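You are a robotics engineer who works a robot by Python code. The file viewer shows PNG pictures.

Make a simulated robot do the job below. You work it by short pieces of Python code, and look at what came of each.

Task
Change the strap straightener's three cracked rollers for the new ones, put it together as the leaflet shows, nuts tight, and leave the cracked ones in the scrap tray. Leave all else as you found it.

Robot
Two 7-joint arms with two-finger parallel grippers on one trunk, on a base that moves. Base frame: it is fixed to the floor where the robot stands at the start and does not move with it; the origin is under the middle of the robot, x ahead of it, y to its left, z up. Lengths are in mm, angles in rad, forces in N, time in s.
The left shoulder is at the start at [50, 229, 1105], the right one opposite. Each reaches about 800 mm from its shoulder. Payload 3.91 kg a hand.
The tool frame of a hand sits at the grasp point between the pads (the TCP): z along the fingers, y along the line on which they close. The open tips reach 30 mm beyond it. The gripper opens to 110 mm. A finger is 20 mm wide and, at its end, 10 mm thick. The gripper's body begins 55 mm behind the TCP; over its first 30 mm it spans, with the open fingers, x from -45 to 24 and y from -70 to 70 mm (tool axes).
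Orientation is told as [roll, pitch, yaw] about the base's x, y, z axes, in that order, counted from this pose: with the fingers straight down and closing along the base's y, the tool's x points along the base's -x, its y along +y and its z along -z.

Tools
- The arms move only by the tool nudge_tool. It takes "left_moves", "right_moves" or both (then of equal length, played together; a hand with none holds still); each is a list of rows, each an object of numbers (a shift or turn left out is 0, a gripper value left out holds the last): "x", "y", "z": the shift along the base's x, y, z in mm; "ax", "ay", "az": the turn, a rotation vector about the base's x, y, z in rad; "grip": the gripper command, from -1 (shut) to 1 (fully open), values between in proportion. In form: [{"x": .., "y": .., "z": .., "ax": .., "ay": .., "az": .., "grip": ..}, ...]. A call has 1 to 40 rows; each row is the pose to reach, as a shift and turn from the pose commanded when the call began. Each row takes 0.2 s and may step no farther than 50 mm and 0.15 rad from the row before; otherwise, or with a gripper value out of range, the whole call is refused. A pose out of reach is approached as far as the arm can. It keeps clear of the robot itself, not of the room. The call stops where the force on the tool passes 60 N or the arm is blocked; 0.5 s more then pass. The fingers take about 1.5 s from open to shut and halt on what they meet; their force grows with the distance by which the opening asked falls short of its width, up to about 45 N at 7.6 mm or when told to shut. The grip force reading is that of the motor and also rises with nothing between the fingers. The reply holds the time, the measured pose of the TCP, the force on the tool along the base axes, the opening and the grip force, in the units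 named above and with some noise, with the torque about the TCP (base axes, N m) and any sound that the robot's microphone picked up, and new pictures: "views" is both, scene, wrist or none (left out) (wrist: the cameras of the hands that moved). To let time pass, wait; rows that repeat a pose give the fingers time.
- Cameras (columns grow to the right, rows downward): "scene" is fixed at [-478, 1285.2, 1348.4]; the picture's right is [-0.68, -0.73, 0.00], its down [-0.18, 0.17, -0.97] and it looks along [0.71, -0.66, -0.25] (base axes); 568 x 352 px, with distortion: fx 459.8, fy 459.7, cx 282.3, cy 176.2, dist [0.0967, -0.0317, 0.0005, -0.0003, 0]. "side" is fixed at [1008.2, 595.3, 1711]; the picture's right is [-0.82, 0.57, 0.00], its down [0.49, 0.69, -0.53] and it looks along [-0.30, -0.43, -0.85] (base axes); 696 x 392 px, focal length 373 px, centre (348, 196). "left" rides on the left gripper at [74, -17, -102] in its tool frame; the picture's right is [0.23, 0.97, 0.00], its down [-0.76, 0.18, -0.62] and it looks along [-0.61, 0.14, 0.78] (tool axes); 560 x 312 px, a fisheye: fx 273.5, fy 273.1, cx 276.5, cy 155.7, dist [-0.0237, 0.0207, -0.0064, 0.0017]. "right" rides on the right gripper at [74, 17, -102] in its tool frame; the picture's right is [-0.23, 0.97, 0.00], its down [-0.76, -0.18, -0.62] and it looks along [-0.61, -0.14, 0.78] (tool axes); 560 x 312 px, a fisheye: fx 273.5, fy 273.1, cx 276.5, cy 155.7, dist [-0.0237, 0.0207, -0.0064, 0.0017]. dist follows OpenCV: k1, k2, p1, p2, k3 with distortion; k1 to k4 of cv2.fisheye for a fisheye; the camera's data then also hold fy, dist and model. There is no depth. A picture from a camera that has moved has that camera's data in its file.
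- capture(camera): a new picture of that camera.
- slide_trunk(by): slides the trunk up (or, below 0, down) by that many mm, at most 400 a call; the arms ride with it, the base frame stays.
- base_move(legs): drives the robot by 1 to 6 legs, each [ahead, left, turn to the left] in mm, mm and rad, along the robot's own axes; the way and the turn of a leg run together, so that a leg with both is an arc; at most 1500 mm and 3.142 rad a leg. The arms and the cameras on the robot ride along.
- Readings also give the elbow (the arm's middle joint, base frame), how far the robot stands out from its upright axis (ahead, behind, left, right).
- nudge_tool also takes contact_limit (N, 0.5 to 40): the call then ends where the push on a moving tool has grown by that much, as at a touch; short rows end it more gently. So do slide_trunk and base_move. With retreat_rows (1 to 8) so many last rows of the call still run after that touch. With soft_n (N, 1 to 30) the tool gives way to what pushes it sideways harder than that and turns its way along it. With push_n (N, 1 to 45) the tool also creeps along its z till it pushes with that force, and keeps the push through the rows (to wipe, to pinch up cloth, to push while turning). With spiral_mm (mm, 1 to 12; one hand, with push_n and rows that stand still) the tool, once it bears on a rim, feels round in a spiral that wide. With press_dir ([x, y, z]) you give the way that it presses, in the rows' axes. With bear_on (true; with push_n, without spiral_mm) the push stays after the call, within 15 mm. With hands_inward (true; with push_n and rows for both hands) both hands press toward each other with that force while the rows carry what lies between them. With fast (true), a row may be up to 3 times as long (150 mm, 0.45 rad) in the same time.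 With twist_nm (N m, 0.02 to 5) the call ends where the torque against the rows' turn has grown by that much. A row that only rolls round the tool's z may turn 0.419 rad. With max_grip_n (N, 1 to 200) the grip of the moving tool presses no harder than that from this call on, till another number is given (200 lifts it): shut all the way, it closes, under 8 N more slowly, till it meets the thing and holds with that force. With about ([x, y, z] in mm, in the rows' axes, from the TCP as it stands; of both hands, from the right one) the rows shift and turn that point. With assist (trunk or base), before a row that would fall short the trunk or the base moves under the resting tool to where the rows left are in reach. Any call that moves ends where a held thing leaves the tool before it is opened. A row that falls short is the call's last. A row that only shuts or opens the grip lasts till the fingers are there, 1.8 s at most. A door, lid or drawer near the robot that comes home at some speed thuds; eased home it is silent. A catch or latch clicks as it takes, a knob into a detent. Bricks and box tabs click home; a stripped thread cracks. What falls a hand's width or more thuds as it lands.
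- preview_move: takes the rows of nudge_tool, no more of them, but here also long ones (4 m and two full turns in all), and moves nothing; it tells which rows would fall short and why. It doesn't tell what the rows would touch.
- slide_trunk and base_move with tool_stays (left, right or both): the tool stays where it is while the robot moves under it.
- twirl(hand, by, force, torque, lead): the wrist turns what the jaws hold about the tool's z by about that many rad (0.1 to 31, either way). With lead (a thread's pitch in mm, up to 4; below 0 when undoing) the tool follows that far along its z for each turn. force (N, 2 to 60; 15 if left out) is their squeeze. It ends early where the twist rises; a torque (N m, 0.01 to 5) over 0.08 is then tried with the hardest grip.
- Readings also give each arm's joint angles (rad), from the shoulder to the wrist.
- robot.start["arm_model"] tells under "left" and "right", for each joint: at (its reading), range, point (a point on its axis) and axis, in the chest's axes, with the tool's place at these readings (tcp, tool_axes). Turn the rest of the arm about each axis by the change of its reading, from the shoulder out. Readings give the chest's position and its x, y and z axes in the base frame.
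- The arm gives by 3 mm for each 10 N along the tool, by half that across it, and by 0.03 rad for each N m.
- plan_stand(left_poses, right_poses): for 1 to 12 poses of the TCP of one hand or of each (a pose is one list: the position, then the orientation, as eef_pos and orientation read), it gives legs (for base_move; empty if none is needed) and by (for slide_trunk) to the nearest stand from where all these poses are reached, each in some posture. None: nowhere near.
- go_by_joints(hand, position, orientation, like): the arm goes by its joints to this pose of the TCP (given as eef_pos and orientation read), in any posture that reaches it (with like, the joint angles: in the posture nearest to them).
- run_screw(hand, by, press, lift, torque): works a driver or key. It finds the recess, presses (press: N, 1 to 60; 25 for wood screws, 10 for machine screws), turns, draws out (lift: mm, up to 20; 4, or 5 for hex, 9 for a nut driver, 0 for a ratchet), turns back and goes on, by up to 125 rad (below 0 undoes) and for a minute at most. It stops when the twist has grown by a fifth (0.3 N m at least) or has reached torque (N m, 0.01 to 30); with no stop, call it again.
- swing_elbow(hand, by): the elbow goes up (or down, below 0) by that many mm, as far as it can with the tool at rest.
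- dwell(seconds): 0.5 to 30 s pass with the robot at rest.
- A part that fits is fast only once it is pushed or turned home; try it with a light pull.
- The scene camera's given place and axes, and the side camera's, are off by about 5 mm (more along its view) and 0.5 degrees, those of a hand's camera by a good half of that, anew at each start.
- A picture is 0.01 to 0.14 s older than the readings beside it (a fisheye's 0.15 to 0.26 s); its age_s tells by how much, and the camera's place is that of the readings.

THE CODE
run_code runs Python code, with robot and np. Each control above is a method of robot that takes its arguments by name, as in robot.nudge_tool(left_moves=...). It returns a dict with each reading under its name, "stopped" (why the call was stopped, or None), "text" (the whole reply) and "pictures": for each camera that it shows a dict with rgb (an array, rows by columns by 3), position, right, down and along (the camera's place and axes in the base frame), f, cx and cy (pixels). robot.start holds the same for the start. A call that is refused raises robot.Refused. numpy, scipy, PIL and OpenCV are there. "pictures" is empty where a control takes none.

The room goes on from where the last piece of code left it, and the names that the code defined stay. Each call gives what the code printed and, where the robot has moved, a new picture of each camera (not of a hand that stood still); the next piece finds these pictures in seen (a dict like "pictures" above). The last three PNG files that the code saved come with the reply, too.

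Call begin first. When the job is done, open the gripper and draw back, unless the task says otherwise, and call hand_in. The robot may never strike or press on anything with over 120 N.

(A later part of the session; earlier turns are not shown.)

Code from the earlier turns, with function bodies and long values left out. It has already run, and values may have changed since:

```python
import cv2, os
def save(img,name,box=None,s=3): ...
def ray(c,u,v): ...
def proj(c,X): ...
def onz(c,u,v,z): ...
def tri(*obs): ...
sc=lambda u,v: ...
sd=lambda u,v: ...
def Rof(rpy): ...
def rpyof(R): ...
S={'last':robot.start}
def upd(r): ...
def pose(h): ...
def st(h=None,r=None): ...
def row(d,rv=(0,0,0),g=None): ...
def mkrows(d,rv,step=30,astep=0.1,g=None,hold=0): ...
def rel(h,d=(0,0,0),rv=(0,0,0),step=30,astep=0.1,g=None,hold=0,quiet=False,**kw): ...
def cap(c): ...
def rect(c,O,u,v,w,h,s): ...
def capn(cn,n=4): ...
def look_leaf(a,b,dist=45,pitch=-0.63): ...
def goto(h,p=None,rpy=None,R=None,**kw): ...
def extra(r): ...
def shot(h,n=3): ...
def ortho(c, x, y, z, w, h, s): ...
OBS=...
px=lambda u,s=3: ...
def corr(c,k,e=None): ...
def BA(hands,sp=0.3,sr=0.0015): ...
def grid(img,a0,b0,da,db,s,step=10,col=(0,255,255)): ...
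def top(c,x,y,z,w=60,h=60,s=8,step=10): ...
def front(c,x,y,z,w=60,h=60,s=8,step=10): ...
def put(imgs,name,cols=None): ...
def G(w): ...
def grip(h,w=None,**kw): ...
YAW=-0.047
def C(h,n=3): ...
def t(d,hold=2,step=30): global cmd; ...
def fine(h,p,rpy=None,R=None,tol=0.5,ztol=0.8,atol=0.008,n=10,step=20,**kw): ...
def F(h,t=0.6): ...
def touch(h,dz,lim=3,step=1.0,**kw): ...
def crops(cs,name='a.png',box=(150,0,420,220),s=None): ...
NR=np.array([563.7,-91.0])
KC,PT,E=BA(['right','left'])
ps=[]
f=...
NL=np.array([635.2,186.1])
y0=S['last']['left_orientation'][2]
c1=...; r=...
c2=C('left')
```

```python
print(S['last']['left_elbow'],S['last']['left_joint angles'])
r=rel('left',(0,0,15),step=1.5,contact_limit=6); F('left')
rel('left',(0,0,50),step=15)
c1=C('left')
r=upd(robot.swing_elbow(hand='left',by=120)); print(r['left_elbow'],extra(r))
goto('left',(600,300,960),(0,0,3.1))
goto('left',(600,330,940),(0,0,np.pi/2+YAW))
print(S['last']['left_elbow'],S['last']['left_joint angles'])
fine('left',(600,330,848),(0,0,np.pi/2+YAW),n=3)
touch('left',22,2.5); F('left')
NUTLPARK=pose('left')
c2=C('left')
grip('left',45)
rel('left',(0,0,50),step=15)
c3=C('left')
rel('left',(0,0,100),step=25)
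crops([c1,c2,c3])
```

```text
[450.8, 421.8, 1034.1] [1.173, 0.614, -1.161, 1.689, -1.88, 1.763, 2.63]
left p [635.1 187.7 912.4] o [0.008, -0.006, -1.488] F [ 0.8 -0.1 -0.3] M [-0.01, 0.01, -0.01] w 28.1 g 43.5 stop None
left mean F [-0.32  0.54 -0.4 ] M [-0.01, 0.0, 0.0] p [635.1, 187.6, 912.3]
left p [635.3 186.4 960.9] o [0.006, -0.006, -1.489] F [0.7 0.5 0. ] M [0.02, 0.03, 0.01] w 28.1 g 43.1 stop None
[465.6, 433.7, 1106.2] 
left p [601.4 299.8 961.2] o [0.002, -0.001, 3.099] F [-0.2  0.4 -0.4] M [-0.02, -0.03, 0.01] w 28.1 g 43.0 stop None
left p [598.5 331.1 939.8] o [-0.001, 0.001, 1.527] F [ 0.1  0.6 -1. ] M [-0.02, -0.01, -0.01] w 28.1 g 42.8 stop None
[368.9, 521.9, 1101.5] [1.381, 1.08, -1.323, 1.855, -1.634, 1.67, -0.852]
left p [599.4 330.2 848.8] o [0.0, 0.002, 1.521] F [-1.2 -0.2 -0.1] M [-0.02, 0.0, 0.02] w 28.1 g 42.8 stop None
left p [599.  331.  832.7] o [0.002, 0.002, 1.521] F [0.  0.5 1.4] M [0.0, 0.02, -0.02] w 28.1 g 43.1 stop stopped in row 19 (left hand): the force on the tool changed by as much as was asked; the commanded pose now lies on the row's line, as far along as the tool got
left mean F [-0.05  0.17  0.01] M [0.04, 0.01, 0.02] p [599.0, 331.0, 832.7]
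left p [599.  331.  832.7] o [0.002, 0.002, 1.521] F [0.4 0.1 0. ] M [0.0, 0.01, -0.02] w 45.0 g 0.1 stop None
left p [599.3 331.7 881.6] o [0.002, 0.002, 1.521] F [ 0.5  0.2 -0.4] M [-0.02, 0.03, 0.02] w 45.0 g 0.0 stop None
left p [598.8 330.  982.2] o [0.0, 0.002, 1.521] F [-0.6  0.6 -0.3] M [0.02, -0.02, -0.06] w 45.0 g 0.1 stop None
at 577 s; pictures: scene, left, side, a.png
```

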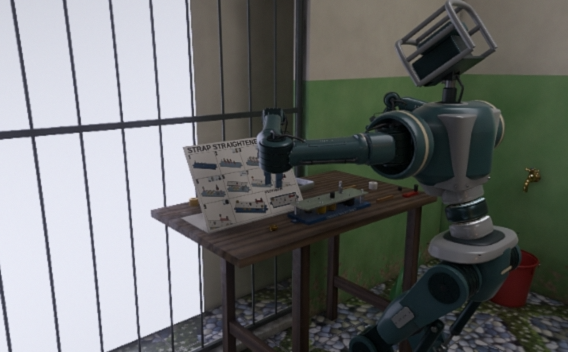

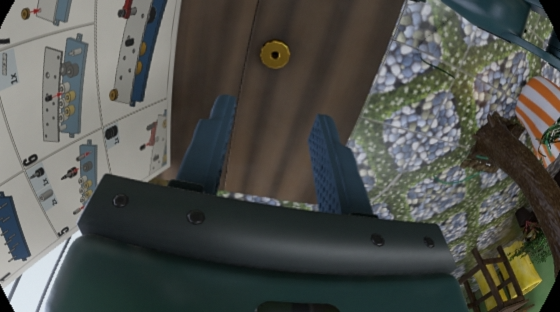

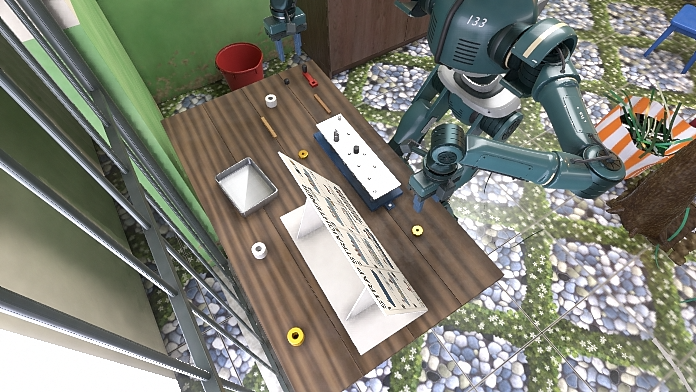

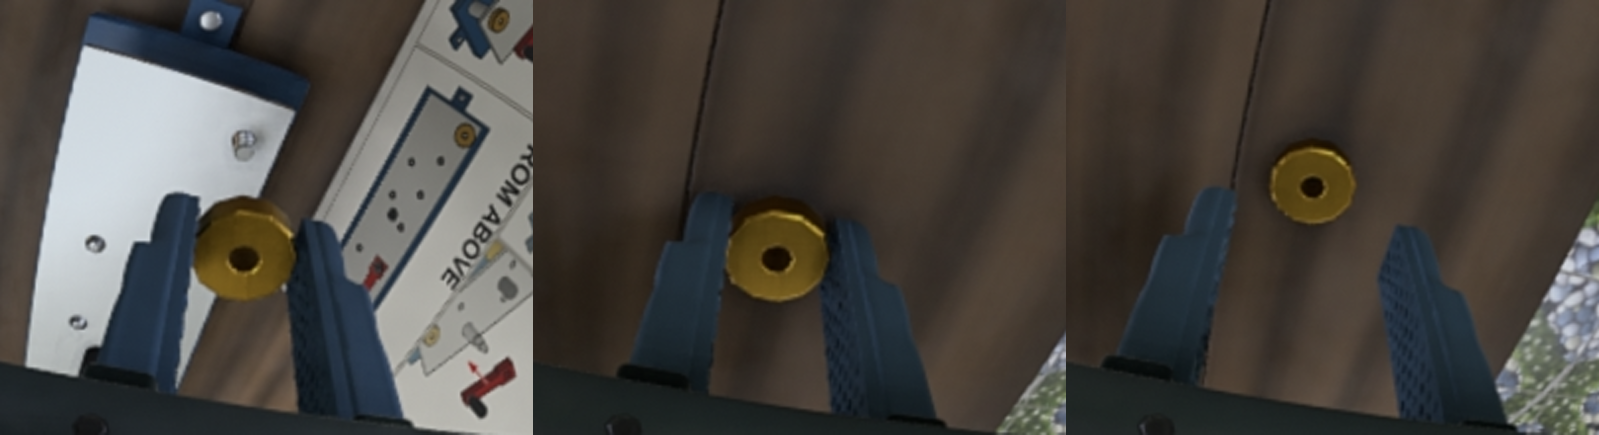

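```python
goto('left',(560,380,1020))
KN=np.array([597.0,43.6])
goto('right',(597,-100,990),(0,0,YAW),g=G(36))
goto('right',(*KN,960))
fine('right',(*KN,915),(0,0,YAW),n=4)
c1=C('right',4)
fine('right',(*KN,888),(0,0,YAW),contact_limit=6)
c2=C('right',4); PL0=c2
put([top(c,*KN,874.7,44,44,16,5) for c in (c1,c2)],'a.png')
save(c2,'b.png',(0,0,560,220),3)
```

```text
left p [ 559.3  380.  1019.3] o [0.0, 0.004, 1.521] F [0.1 0.1 0.5] M [0.01, 0.0, 0.0] w 45.0 g 0.1 stop None
right p [595.6 -98.6 989.9] o [-0.002, -0.004, -0.047] F [-0.8  0.6 -0.5] M [0.0, 0.03, -0.03] w 36.1 g 0.0 stop None
right p [597.4  42.1 958.5] o [-0.003, -0.005, -0.051] F [ 0.2 -0.2 -0.3] M [0.02, 0.0, 0.0] w 36.1 g 0.1 stop None
right p [596.5  43.7 916. ] o [0.001, 0.001, -0.048] F [-0.4  0.1  1.1] M [-0.01, 0.01, 0.01] w 36.1 g 0.1 stop None
right p [597.3  43.2 888.8] o [0.001, 0.001, -0.048] F [-0.7  0.3  0.3] M [0.02, -0.01, -0.01] w 36.1 g 0.1 stop None
at 589 s; pictures: scene, right, left, side, a.png, b.png
```

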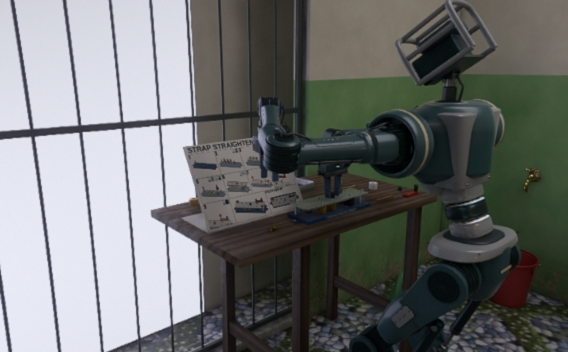

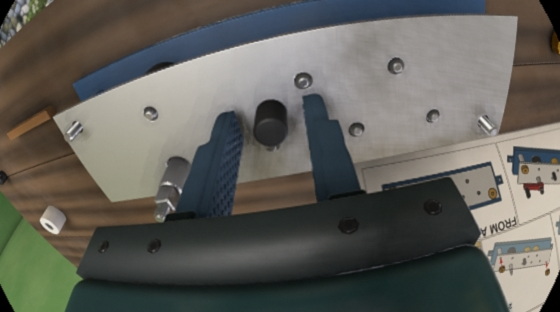

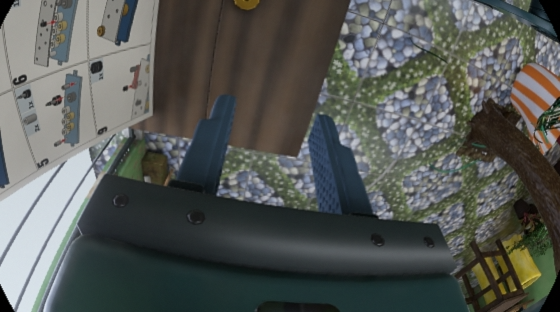

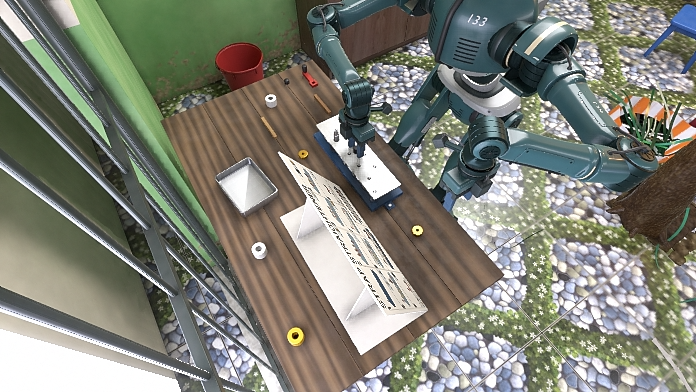

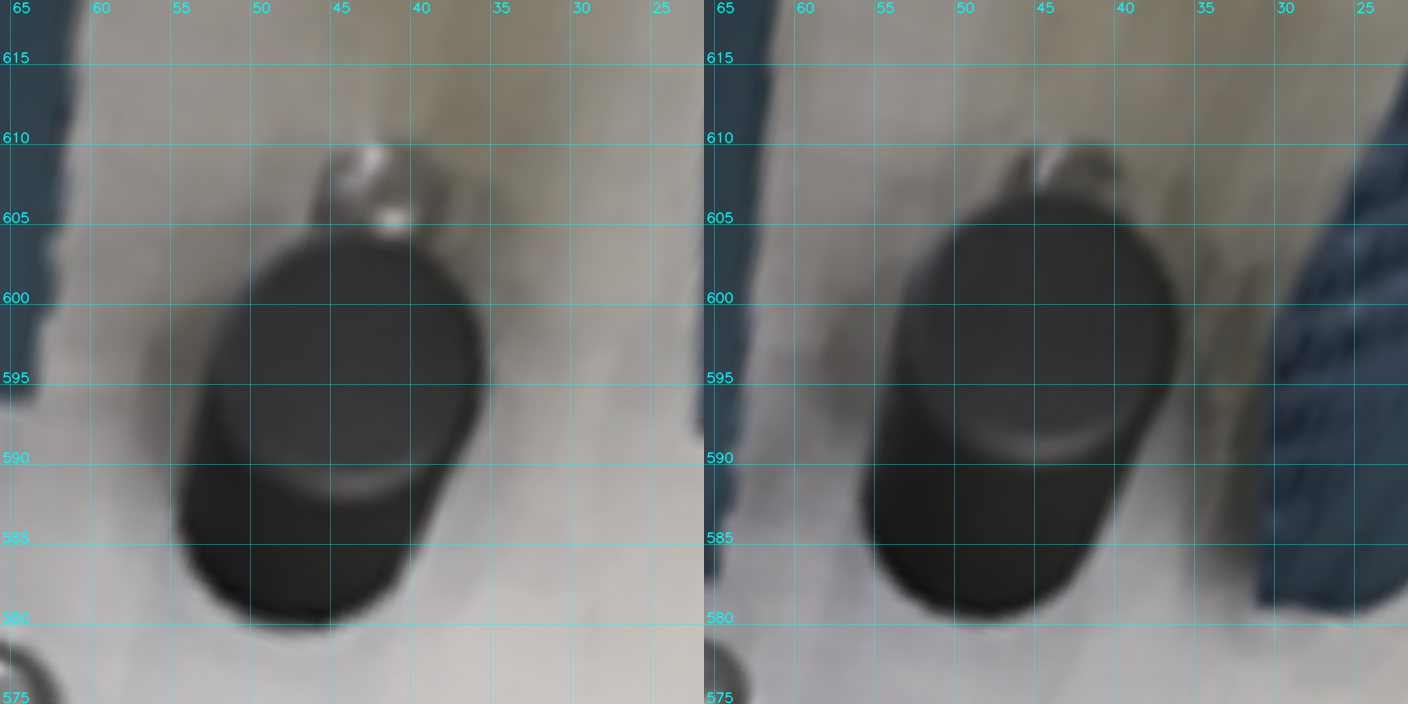

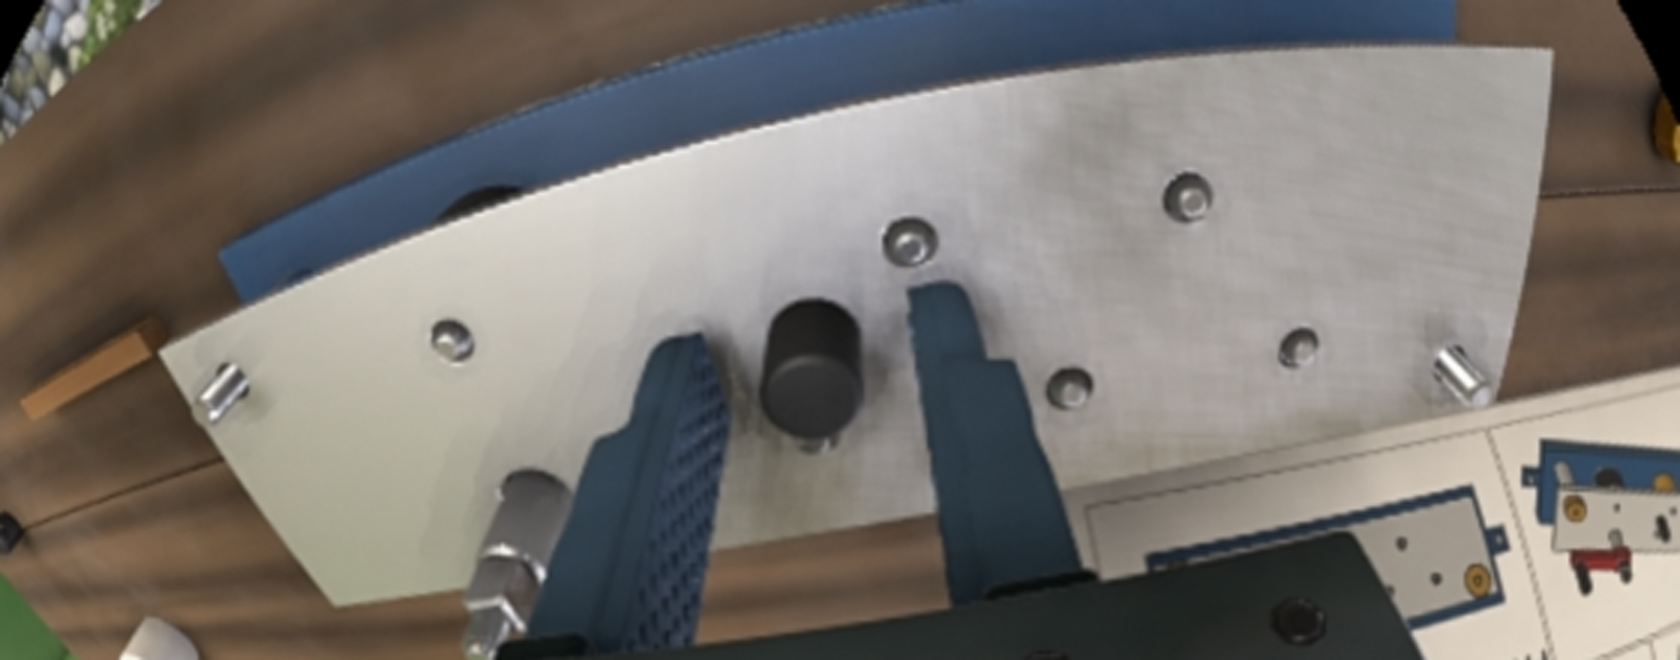

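```python
grip('right',None,max_grip_n=200); f=F('right')
PL1=C('right',4)
r=rel('right',(0,0,8),step=1,contact_limit=12); f=F('right'); PL2=C('right')
if not r['stopped']:
    r=rel('right',(0,0,14),step=1,contact_limit=6); f=F('right')
PL3=C('right')
put([cv2.resize(c['rgb'][0:220],None,fx=2.5,fy=2.5,interpolation=cv2.INTER_CUBIC) for c in (PL1,PL2,PL3)],'a.png',1)
save(capn('scene'),'b.png',(270,160,390,240),10)
```

```text
right p [598.   42.6 889.4] o [0.002, 0.001, -0.04] F [-0.7  0.7  0. ] M [0.04, -0.02, 0.02] w 17.0 g 44.7 stop None
right mean F [0.02 0.32 0.23] M [0.04, 0.01, 0.04] p [598.0, 42.6, 889.4]
right p [598.   43.6 896.4] o [0.001, 0.001, -0.042] F [-0.5  0.  -4.3] M [-0.02, 0.0, -0.01] w 17.0 g 44.9 stop None
right mean F [-0.01  0.14 -4.4 ] M [-0.03, -0.04, 0.01] p [598.0, 43.6, 896.2]
right p [596.3  42.7 910.5] o [0.001, 0.001, -0.042] F [ 0.2  0.  -4.1] M [-0.01, 0.04, 0.0] w 17.0 g 44.8 stop None
right mean F [ 0.24  0.28 -4.73] M [-0.01, 0.0, 0.0] p [596.4, 42.8, 910.5]
at 598 s; pictures: scene, right, side, a.png, b.png
```

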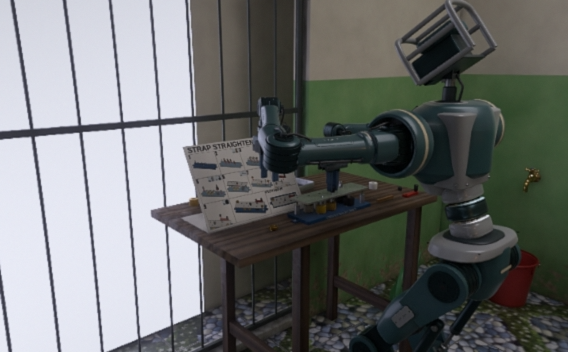

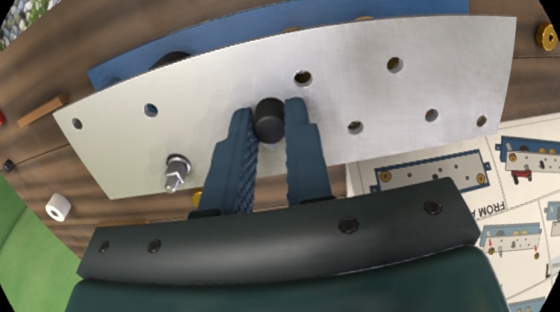

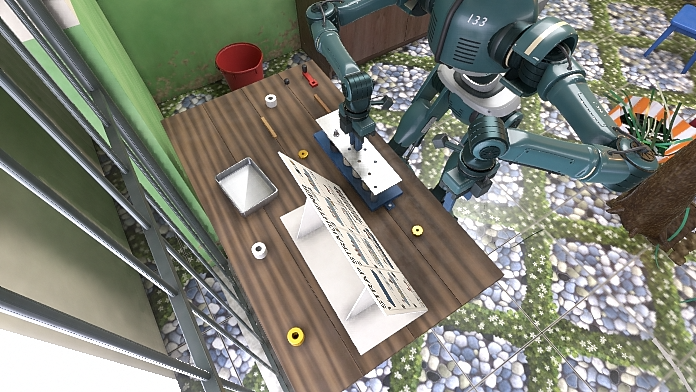

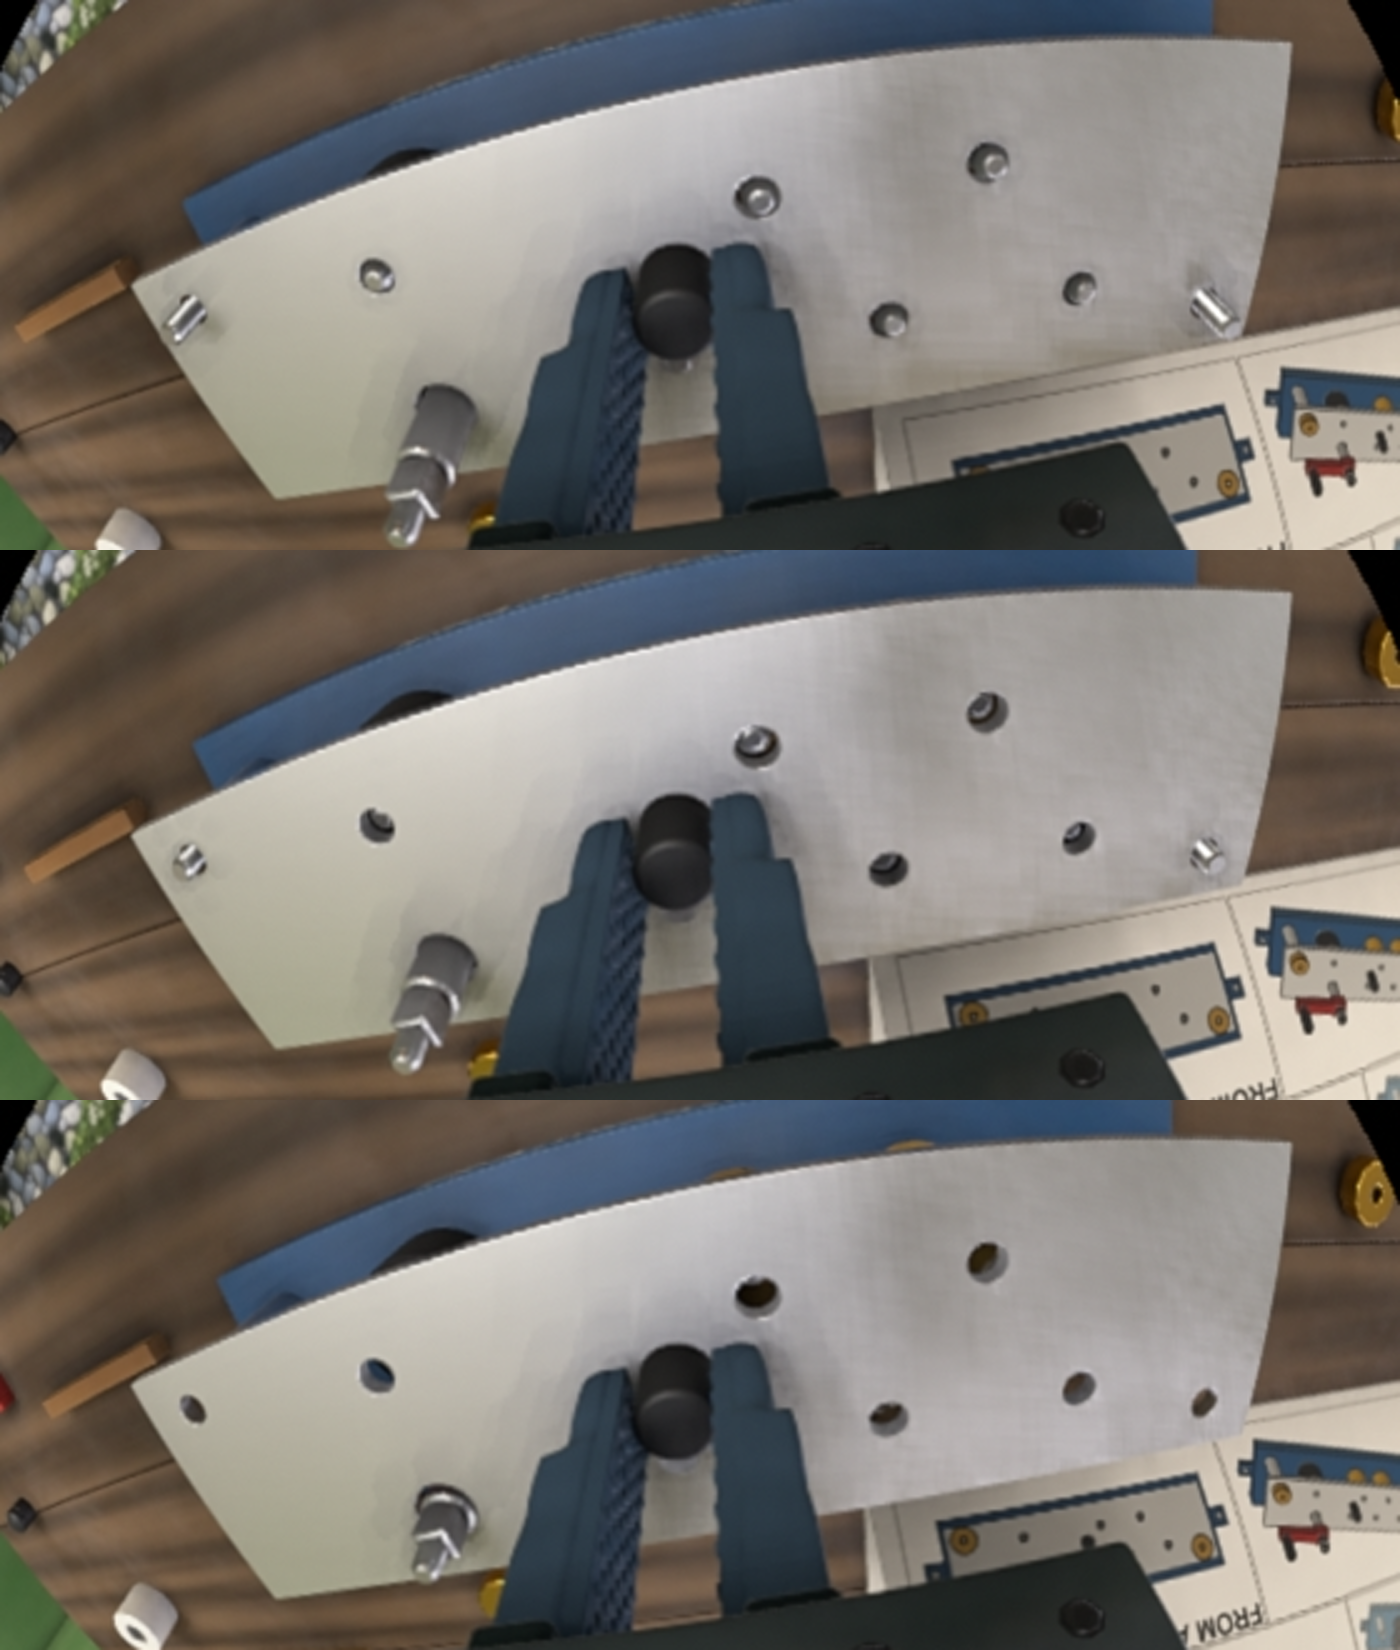

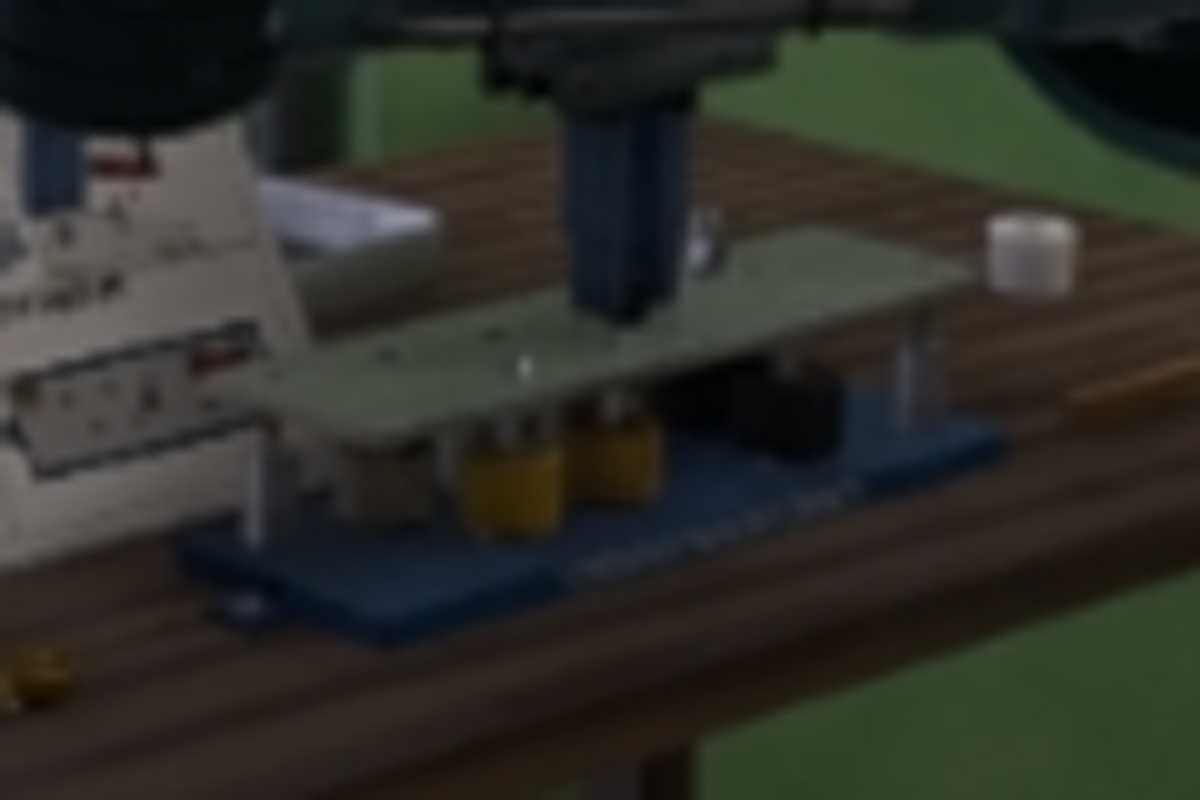

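```python
r=rel('right',(0,0,14),step=1.5,contact_limit=5); PL4=C('right')
r=rel('right',(0,0,22),step=1.5,contact_limit=5); PL5=C('right'); F('right')
r=rel('right',(0,0,35),step=8)
PL6=C('right')
goto('right',(630,-160,980),step=15)
goto('right',(646,-226,975),(0,0,YAW-np.pi/2),step=10,astep=0.06)
fine('right',(646,-226,900),(0,0,YAW-np.pi/2),n=2,step=10)
c1=C('right')
save(c1,'a.png',s=2.5); save(capn('side'),'b.png',(220,50,400,200),6)
```

```text
right p [597.5  42.6 923.4] o [0.001, 0.001, -0.04] F [ 0.1 -0.2 -4.1] M [-0.05, -0.01, 0.0] w 17.0 g 45.0 stop None
right p [598.2  44.  947. ] o [0.001, 0.001, -0.042] F [-0.4 -0.1 -4.5] M [-0.05, 0.01, 0.02] w 17.0 g 44.8 stop None
right mean F [-0.27 -0.26 -4.41] M [-0.05, 0.02, -0.01] p [598.2, 44.1, 946.8]
right p [598.2  43.3 980.5] o [0.001, 0.001, -0.042] F [ 0.3  0.9 -4.3] M [0.0, 0.01, 0.0] w 17.0 g 44.9 stop None
right p [ 630.4 -159.7  981.3] o [-0.003, -0.004, -0.046] F [ 0.4 -0.6 -4.9] M [-0.03, 0.03, 0.02] w 17.0 g 45.0 stop None
right p [ 646.3 -226.9  974.9] o [-0.001, 0.004, -1.612] F [ 0.6 -0.1 -4.7] M [-0.04, 0.01, 0.01] w 17.0 g 44.8 stop None
right p [ 644.7 -224.6  900.4] o [0.005, -0.002, -1.617] F [-0.3 -0.3 -4.5] M [0.0, 0.02, -0.02] w 17.0 g 45.4 stop None
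OFF 2.0 right joints allow a turn about the tool's z of: [3.665, -2.269]
at 617 s; pictures: scene, right, side, a.png, b.png
```

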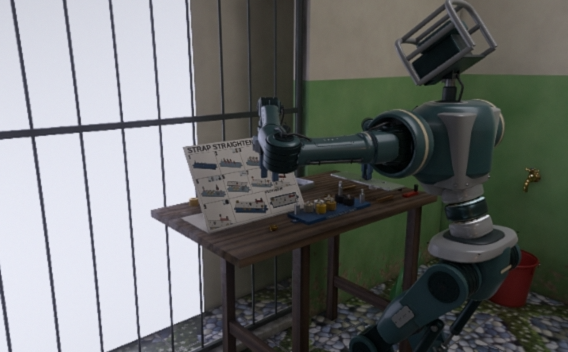

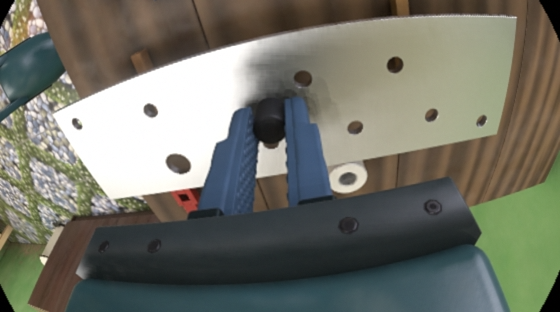

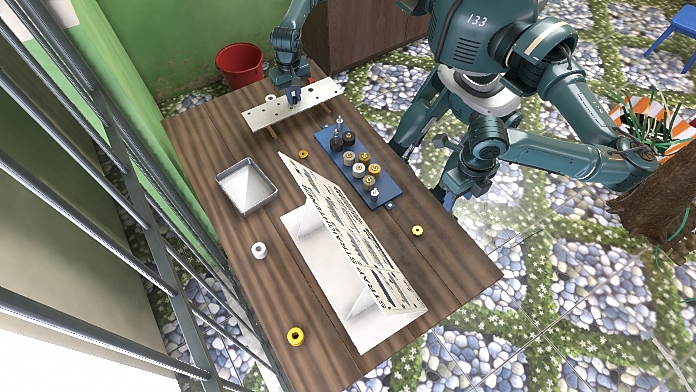

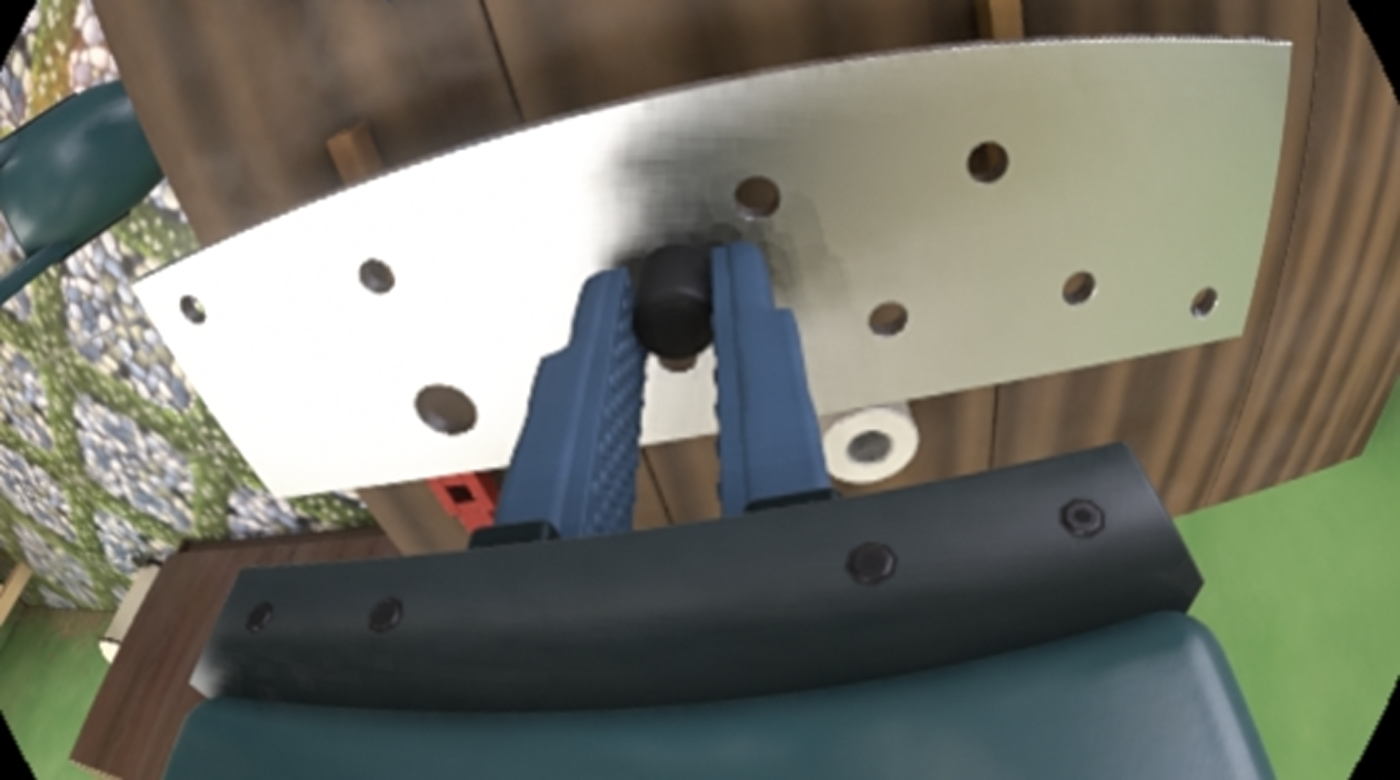

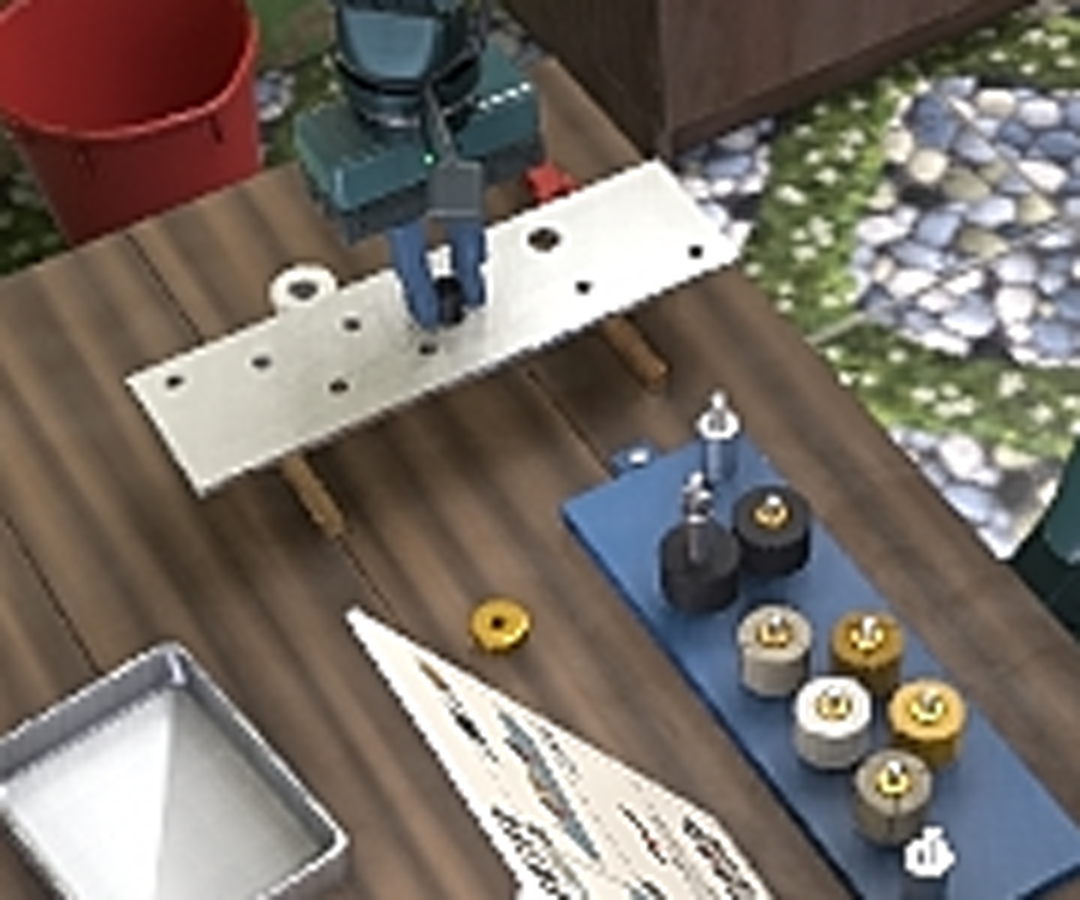

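```python
fine('right',(646,-226,868),(0,0,YAW-np.pi/2),n=2,step=8,contact_limit=4)
touch('right',26,5); F('right')
PLPARK=pose('right')
c1=C('right')
grip('right',36)
c2=C('right'); PLREST=c2
rel('right',(0,0,100),step=15)
put([cv2.resize(c['rgb'][0:220],None,fx=2.5,fy=2.5,interpolation=cv2.INTER_CUBIC) for c in (c1,c2)],'a.png',1)
goto('right',(600,-60,970),(0,0,YAW),g=1)
goto('right',(590,70,945),(0,0,YAW),hold=2)
RV=[C('right',5)]
save(RV[0],'b.png',(0,0,560,220),3)
```

```text
right p [ 645.9 -226.8  867.4] o [-0.003, 0.004, -1.617] F [ 0.2  0.2 -4.5] M [-0.04, 0.01, -0.01] w 17.0 g 45.3 stop None
right p [ 647.  -226.1  852.8] o [0.001, 0.002, -1.618] F [-0.2  0.5 -3.8] M [-0.04, -0.11, 0.0] w 17.0 g 44.6 stop stopped in row 19 (right hand): the force on the tool changed by as much as was asked; the commanded pose now lies on the row's line, as far along as the tool got
right mean F [-0.39  0.21 -2.38] M [-0.07, -0.13, -0.08] p [647.1, -226.1, 852.8]
right p [ 647.2 -226.2  852.8] o [0.001, 0.002, -1.618] F [ 0.1 -0.6  0.8] M [-0.01, 0.01, 0.0] w 36.1 g 0.1 stop None
right p [ 646.2 -226.4  952.8] o [0.001, 0.002, -1.618] F [ 0.3 -0.5  0.3] M [0.0, 0.01, 0.01] w 36.1 g 0.0 stop None
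right p [599.5 -59.3 968.9] o [-0.006, -0.006, -0.044] F [ 0.1  0.2 -0.1] M [0.02, 0.02, -0.03] w 110.0 g 0.1 stop None
right p [592.   67.9 945.7] o [0.0, 0.003, -0.046] F [ 0.3 -1.   0.7] M [0.02, -0.02, 0.02] w 110.0 g 0.1 stop None
at 632 s; pictures: scene, right, side, a.png, b.png
```

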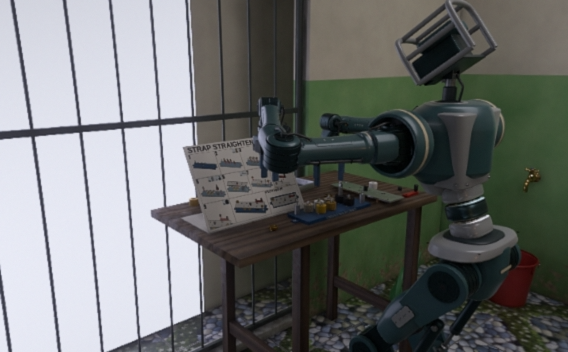

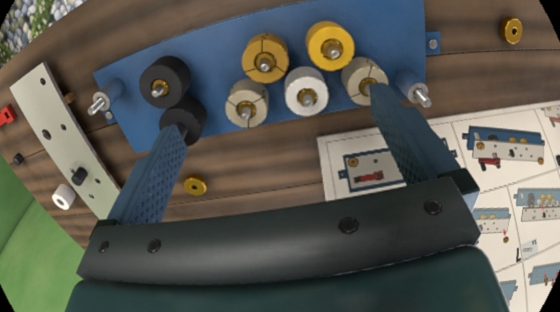

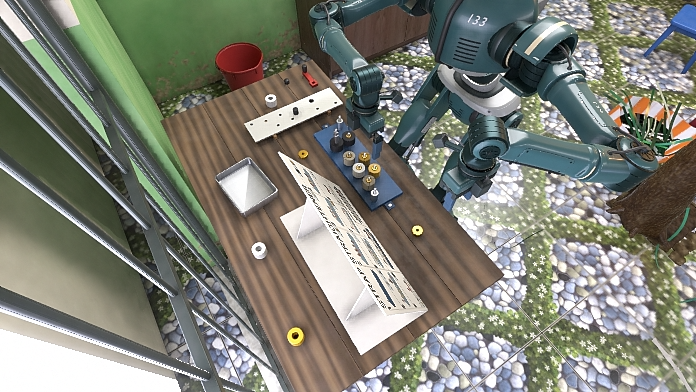

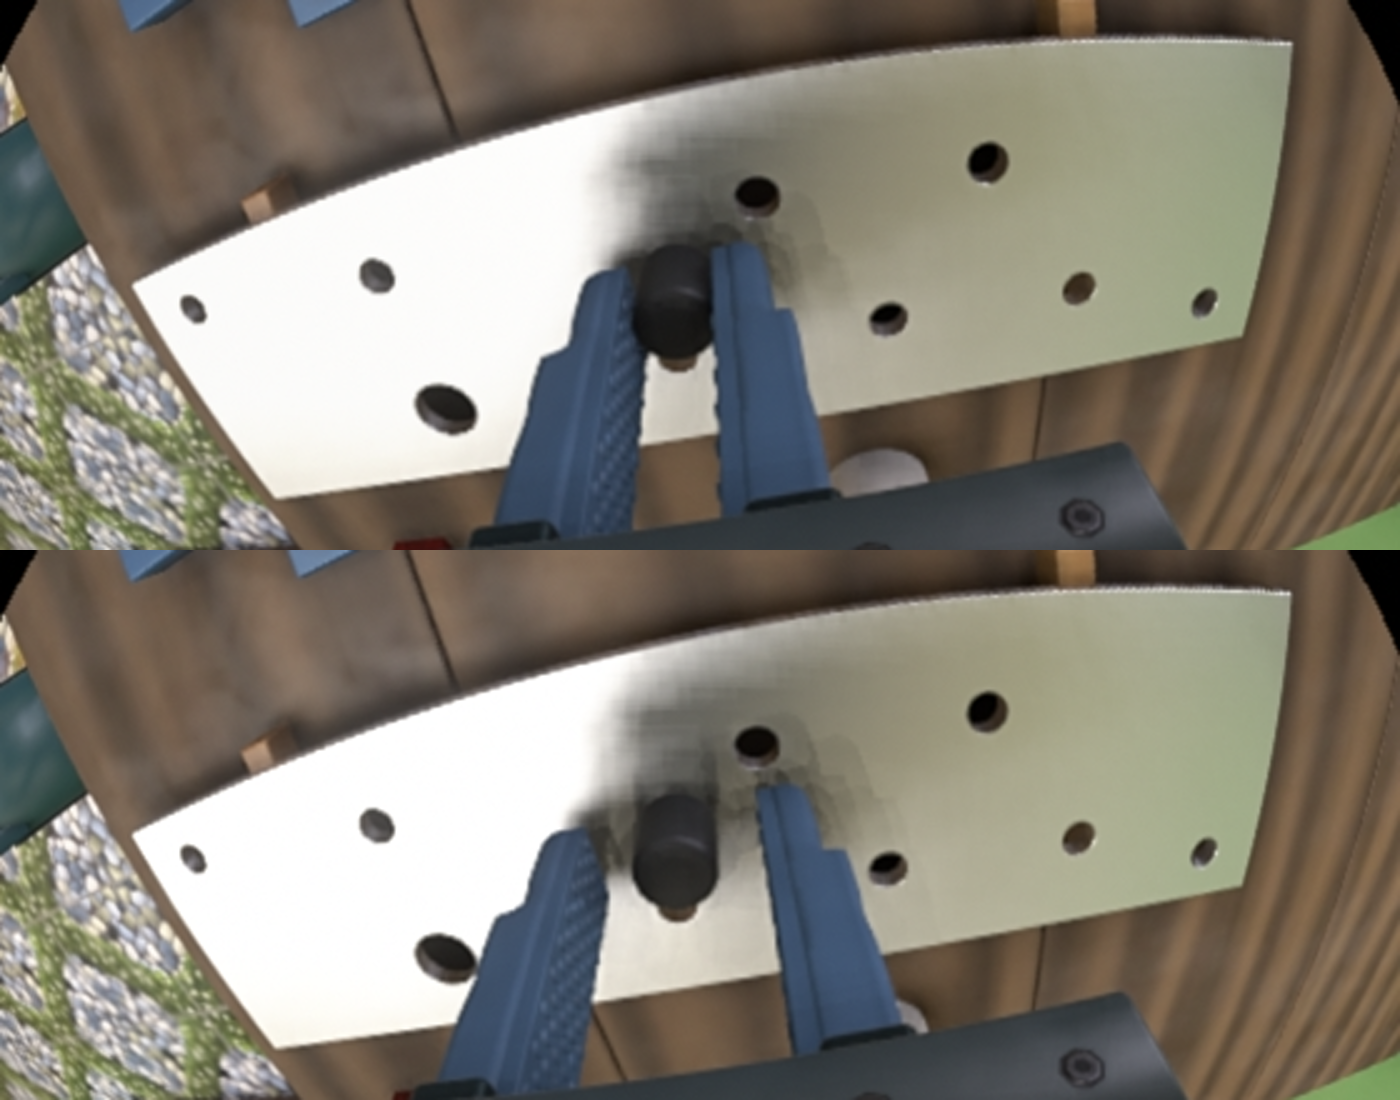

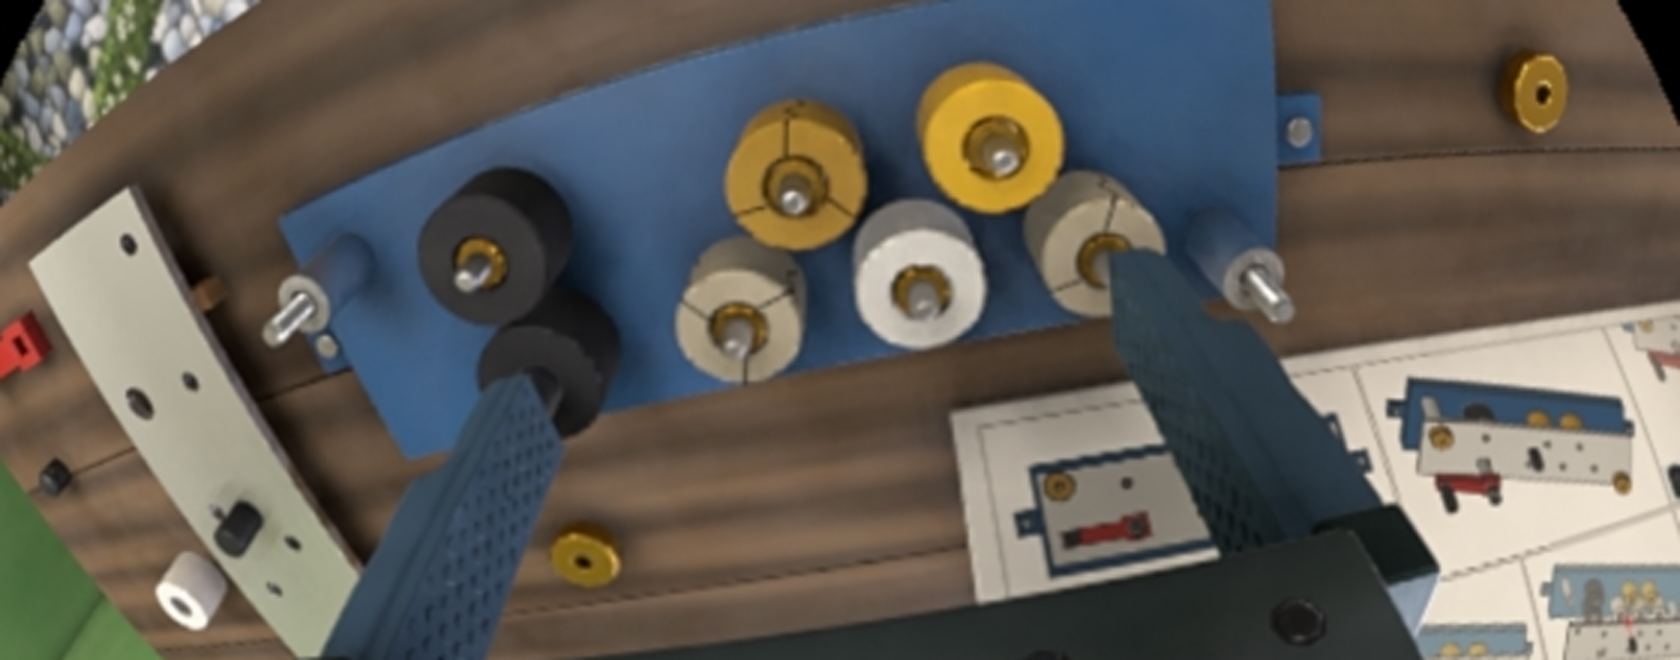

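```python
RP={k:PT[k][:2].copy() for k in ['W1','W2','W3','Y1','Y2','K']}
put([top(RV[0],605,90,845,170,100,9,10)],'a.png')
OB={k:(RP[k],20) for k in ['W1','W2','W3','Y1','Y2']}
OB.update(K=(RP['K'],23),D=(np.array([619,-28.]),23),SL=(NL,9),SR=(NR,9))
def clear(name,th,gone=(),half=24,thick=11):
    c=RP[name]; a=np.array([np.cos(th),np.sin(th)]); t=np.array([-a[1],a[0]]); m=99
    for k,(q,r) in OB.items():
        if k==name: continue
        if k in gone: r=8
        d=q-c; u=abs(d@a); v=abs(d@t)
        m=min(m,np.hypot(max(half-u,0,u-half-thick),max(v-10,0))-r)
    return m
for n,g in [('W3',()),('W1',()),('Y2',('W3',))]:
    print(n,[(a,round(clear(n,np.radians(a),g),1)) for a in range(-90,90,10)])
sc_=capn('scene'); save(sc_,'b.png',(140,0,568,352),3)
def ony(c,u,v,y):
    o,d=ray(c,u,v); return o+d*(y-o[1])/d[1]
print(ony(sc_,431,248,30),ony(sc_,408,185,30),ony(sc_,352,335,130))
put([top(capn('side'),400,300,0,2000,2200,0.5,200)],'c.png')
R_=Rof((0,0,0))
for nm,p in [('yellow',[1003,378,835]),('white',[970,135,835]),('tray',[925,-70,840])]:
    for h in ['left','right']:
        r=robot.plan_stand(**{h+'_poses':[p+[0,0,0]]}); print(nm,h,r['text'] if 'text' in r else r)
```

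```text
W3 [(-90, np.float64(-3.2)), (-80, np.float64(-4.3)), (-70, np.float64(-5.4)), (-60, np.float64(-10.0)), (-50, np.float64(-10.8)), (-40, np.float64(-9.8)), (-30, np.float64(-10.2)), (-20, np.float64(-11.1)), (-10, np.float64(-8.0)), (0, np.float64(-2.4)), (10, np.float64(3.4)), (20, np.float64(8.2)), (30, np.float64(12.5)), (40, np.float64(8.2)), (50, np.float64(2.4)), (60, np.float64(-2.3)), (70, np.float64(-4.5)), (80, np.float64(-3.6))]
W1 [(-90, np.float64(-3.4)), (-80, np.float64(-4.5)), (-70, np.float64(-3.9)), (-60, np.float64(-0.2)), (-50, np.float64(5.2)), (-40, np.float64(11.1)), (-30, np.float64(10.2)), (-20, np.float64(5.8)), (-10, np.float64(0.5)), (0, np.float64(-5.5)), (10, np.float64(-10.1)), (20, np.float64(-10.9)), (30, np.float64(-9.9)), (40, np.float64(-10.2)), (50, np.float64(-11.2)), (60, np.float64(-8.0)), (70, np.float64(-4.7)), (80, np.float64(-3.8))]
Y2 [(-90, np.float64(-3.4)), (-80, np.float64(-4.5)), (-70, np.float64(-3.9)), (-60, np.float64(-0.2)), (-50, np.float64(1.2)), (-40, np.float64(2.2)), (-30, np.float64(1.8)), (-20, np.float64(0.9)), (-10, np.float64(0.5)), (0, np.float64(-5.4)), (10, np.float64(-10.1)), (20, np.float64(-10.9)), (30, np.float64(-9.9)), (40, np.float64(-10.2)), (50, np.float64(-11.2)), (60, np.float64(-8.0)), (70, np.float64(-4.7)), (80, np.float64(-3.8))]
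[198.34  30.   769.39] [292.85  30.   953.79] [414.04 130.   403.42]
yellow left legs: [[150.0, 525.0, 0.0], [0.0, 0.0, -1.571]]
by: -100.0
yellow right legs: [[375.0, 750.0, 0.0]]
by: 0.0
white left legs: [[75.0, 0.0, 0.0], [0.0, 0.0, -1.047]]
by: -100.0
white right legs: [[525.0, 750.0, 0.0]]
by: 0.0
tray left legs: [[75.0, -75.0, 0.0], [0.0, 0.0, -1.047]]
by: 0.0
tray right legs: [[75.0, 0.0, 0.0], [0.0, 0.0, 1.047]]
by: 0.0
at 632 s; pictures: scene, side, a.png, b.png, c.png
```

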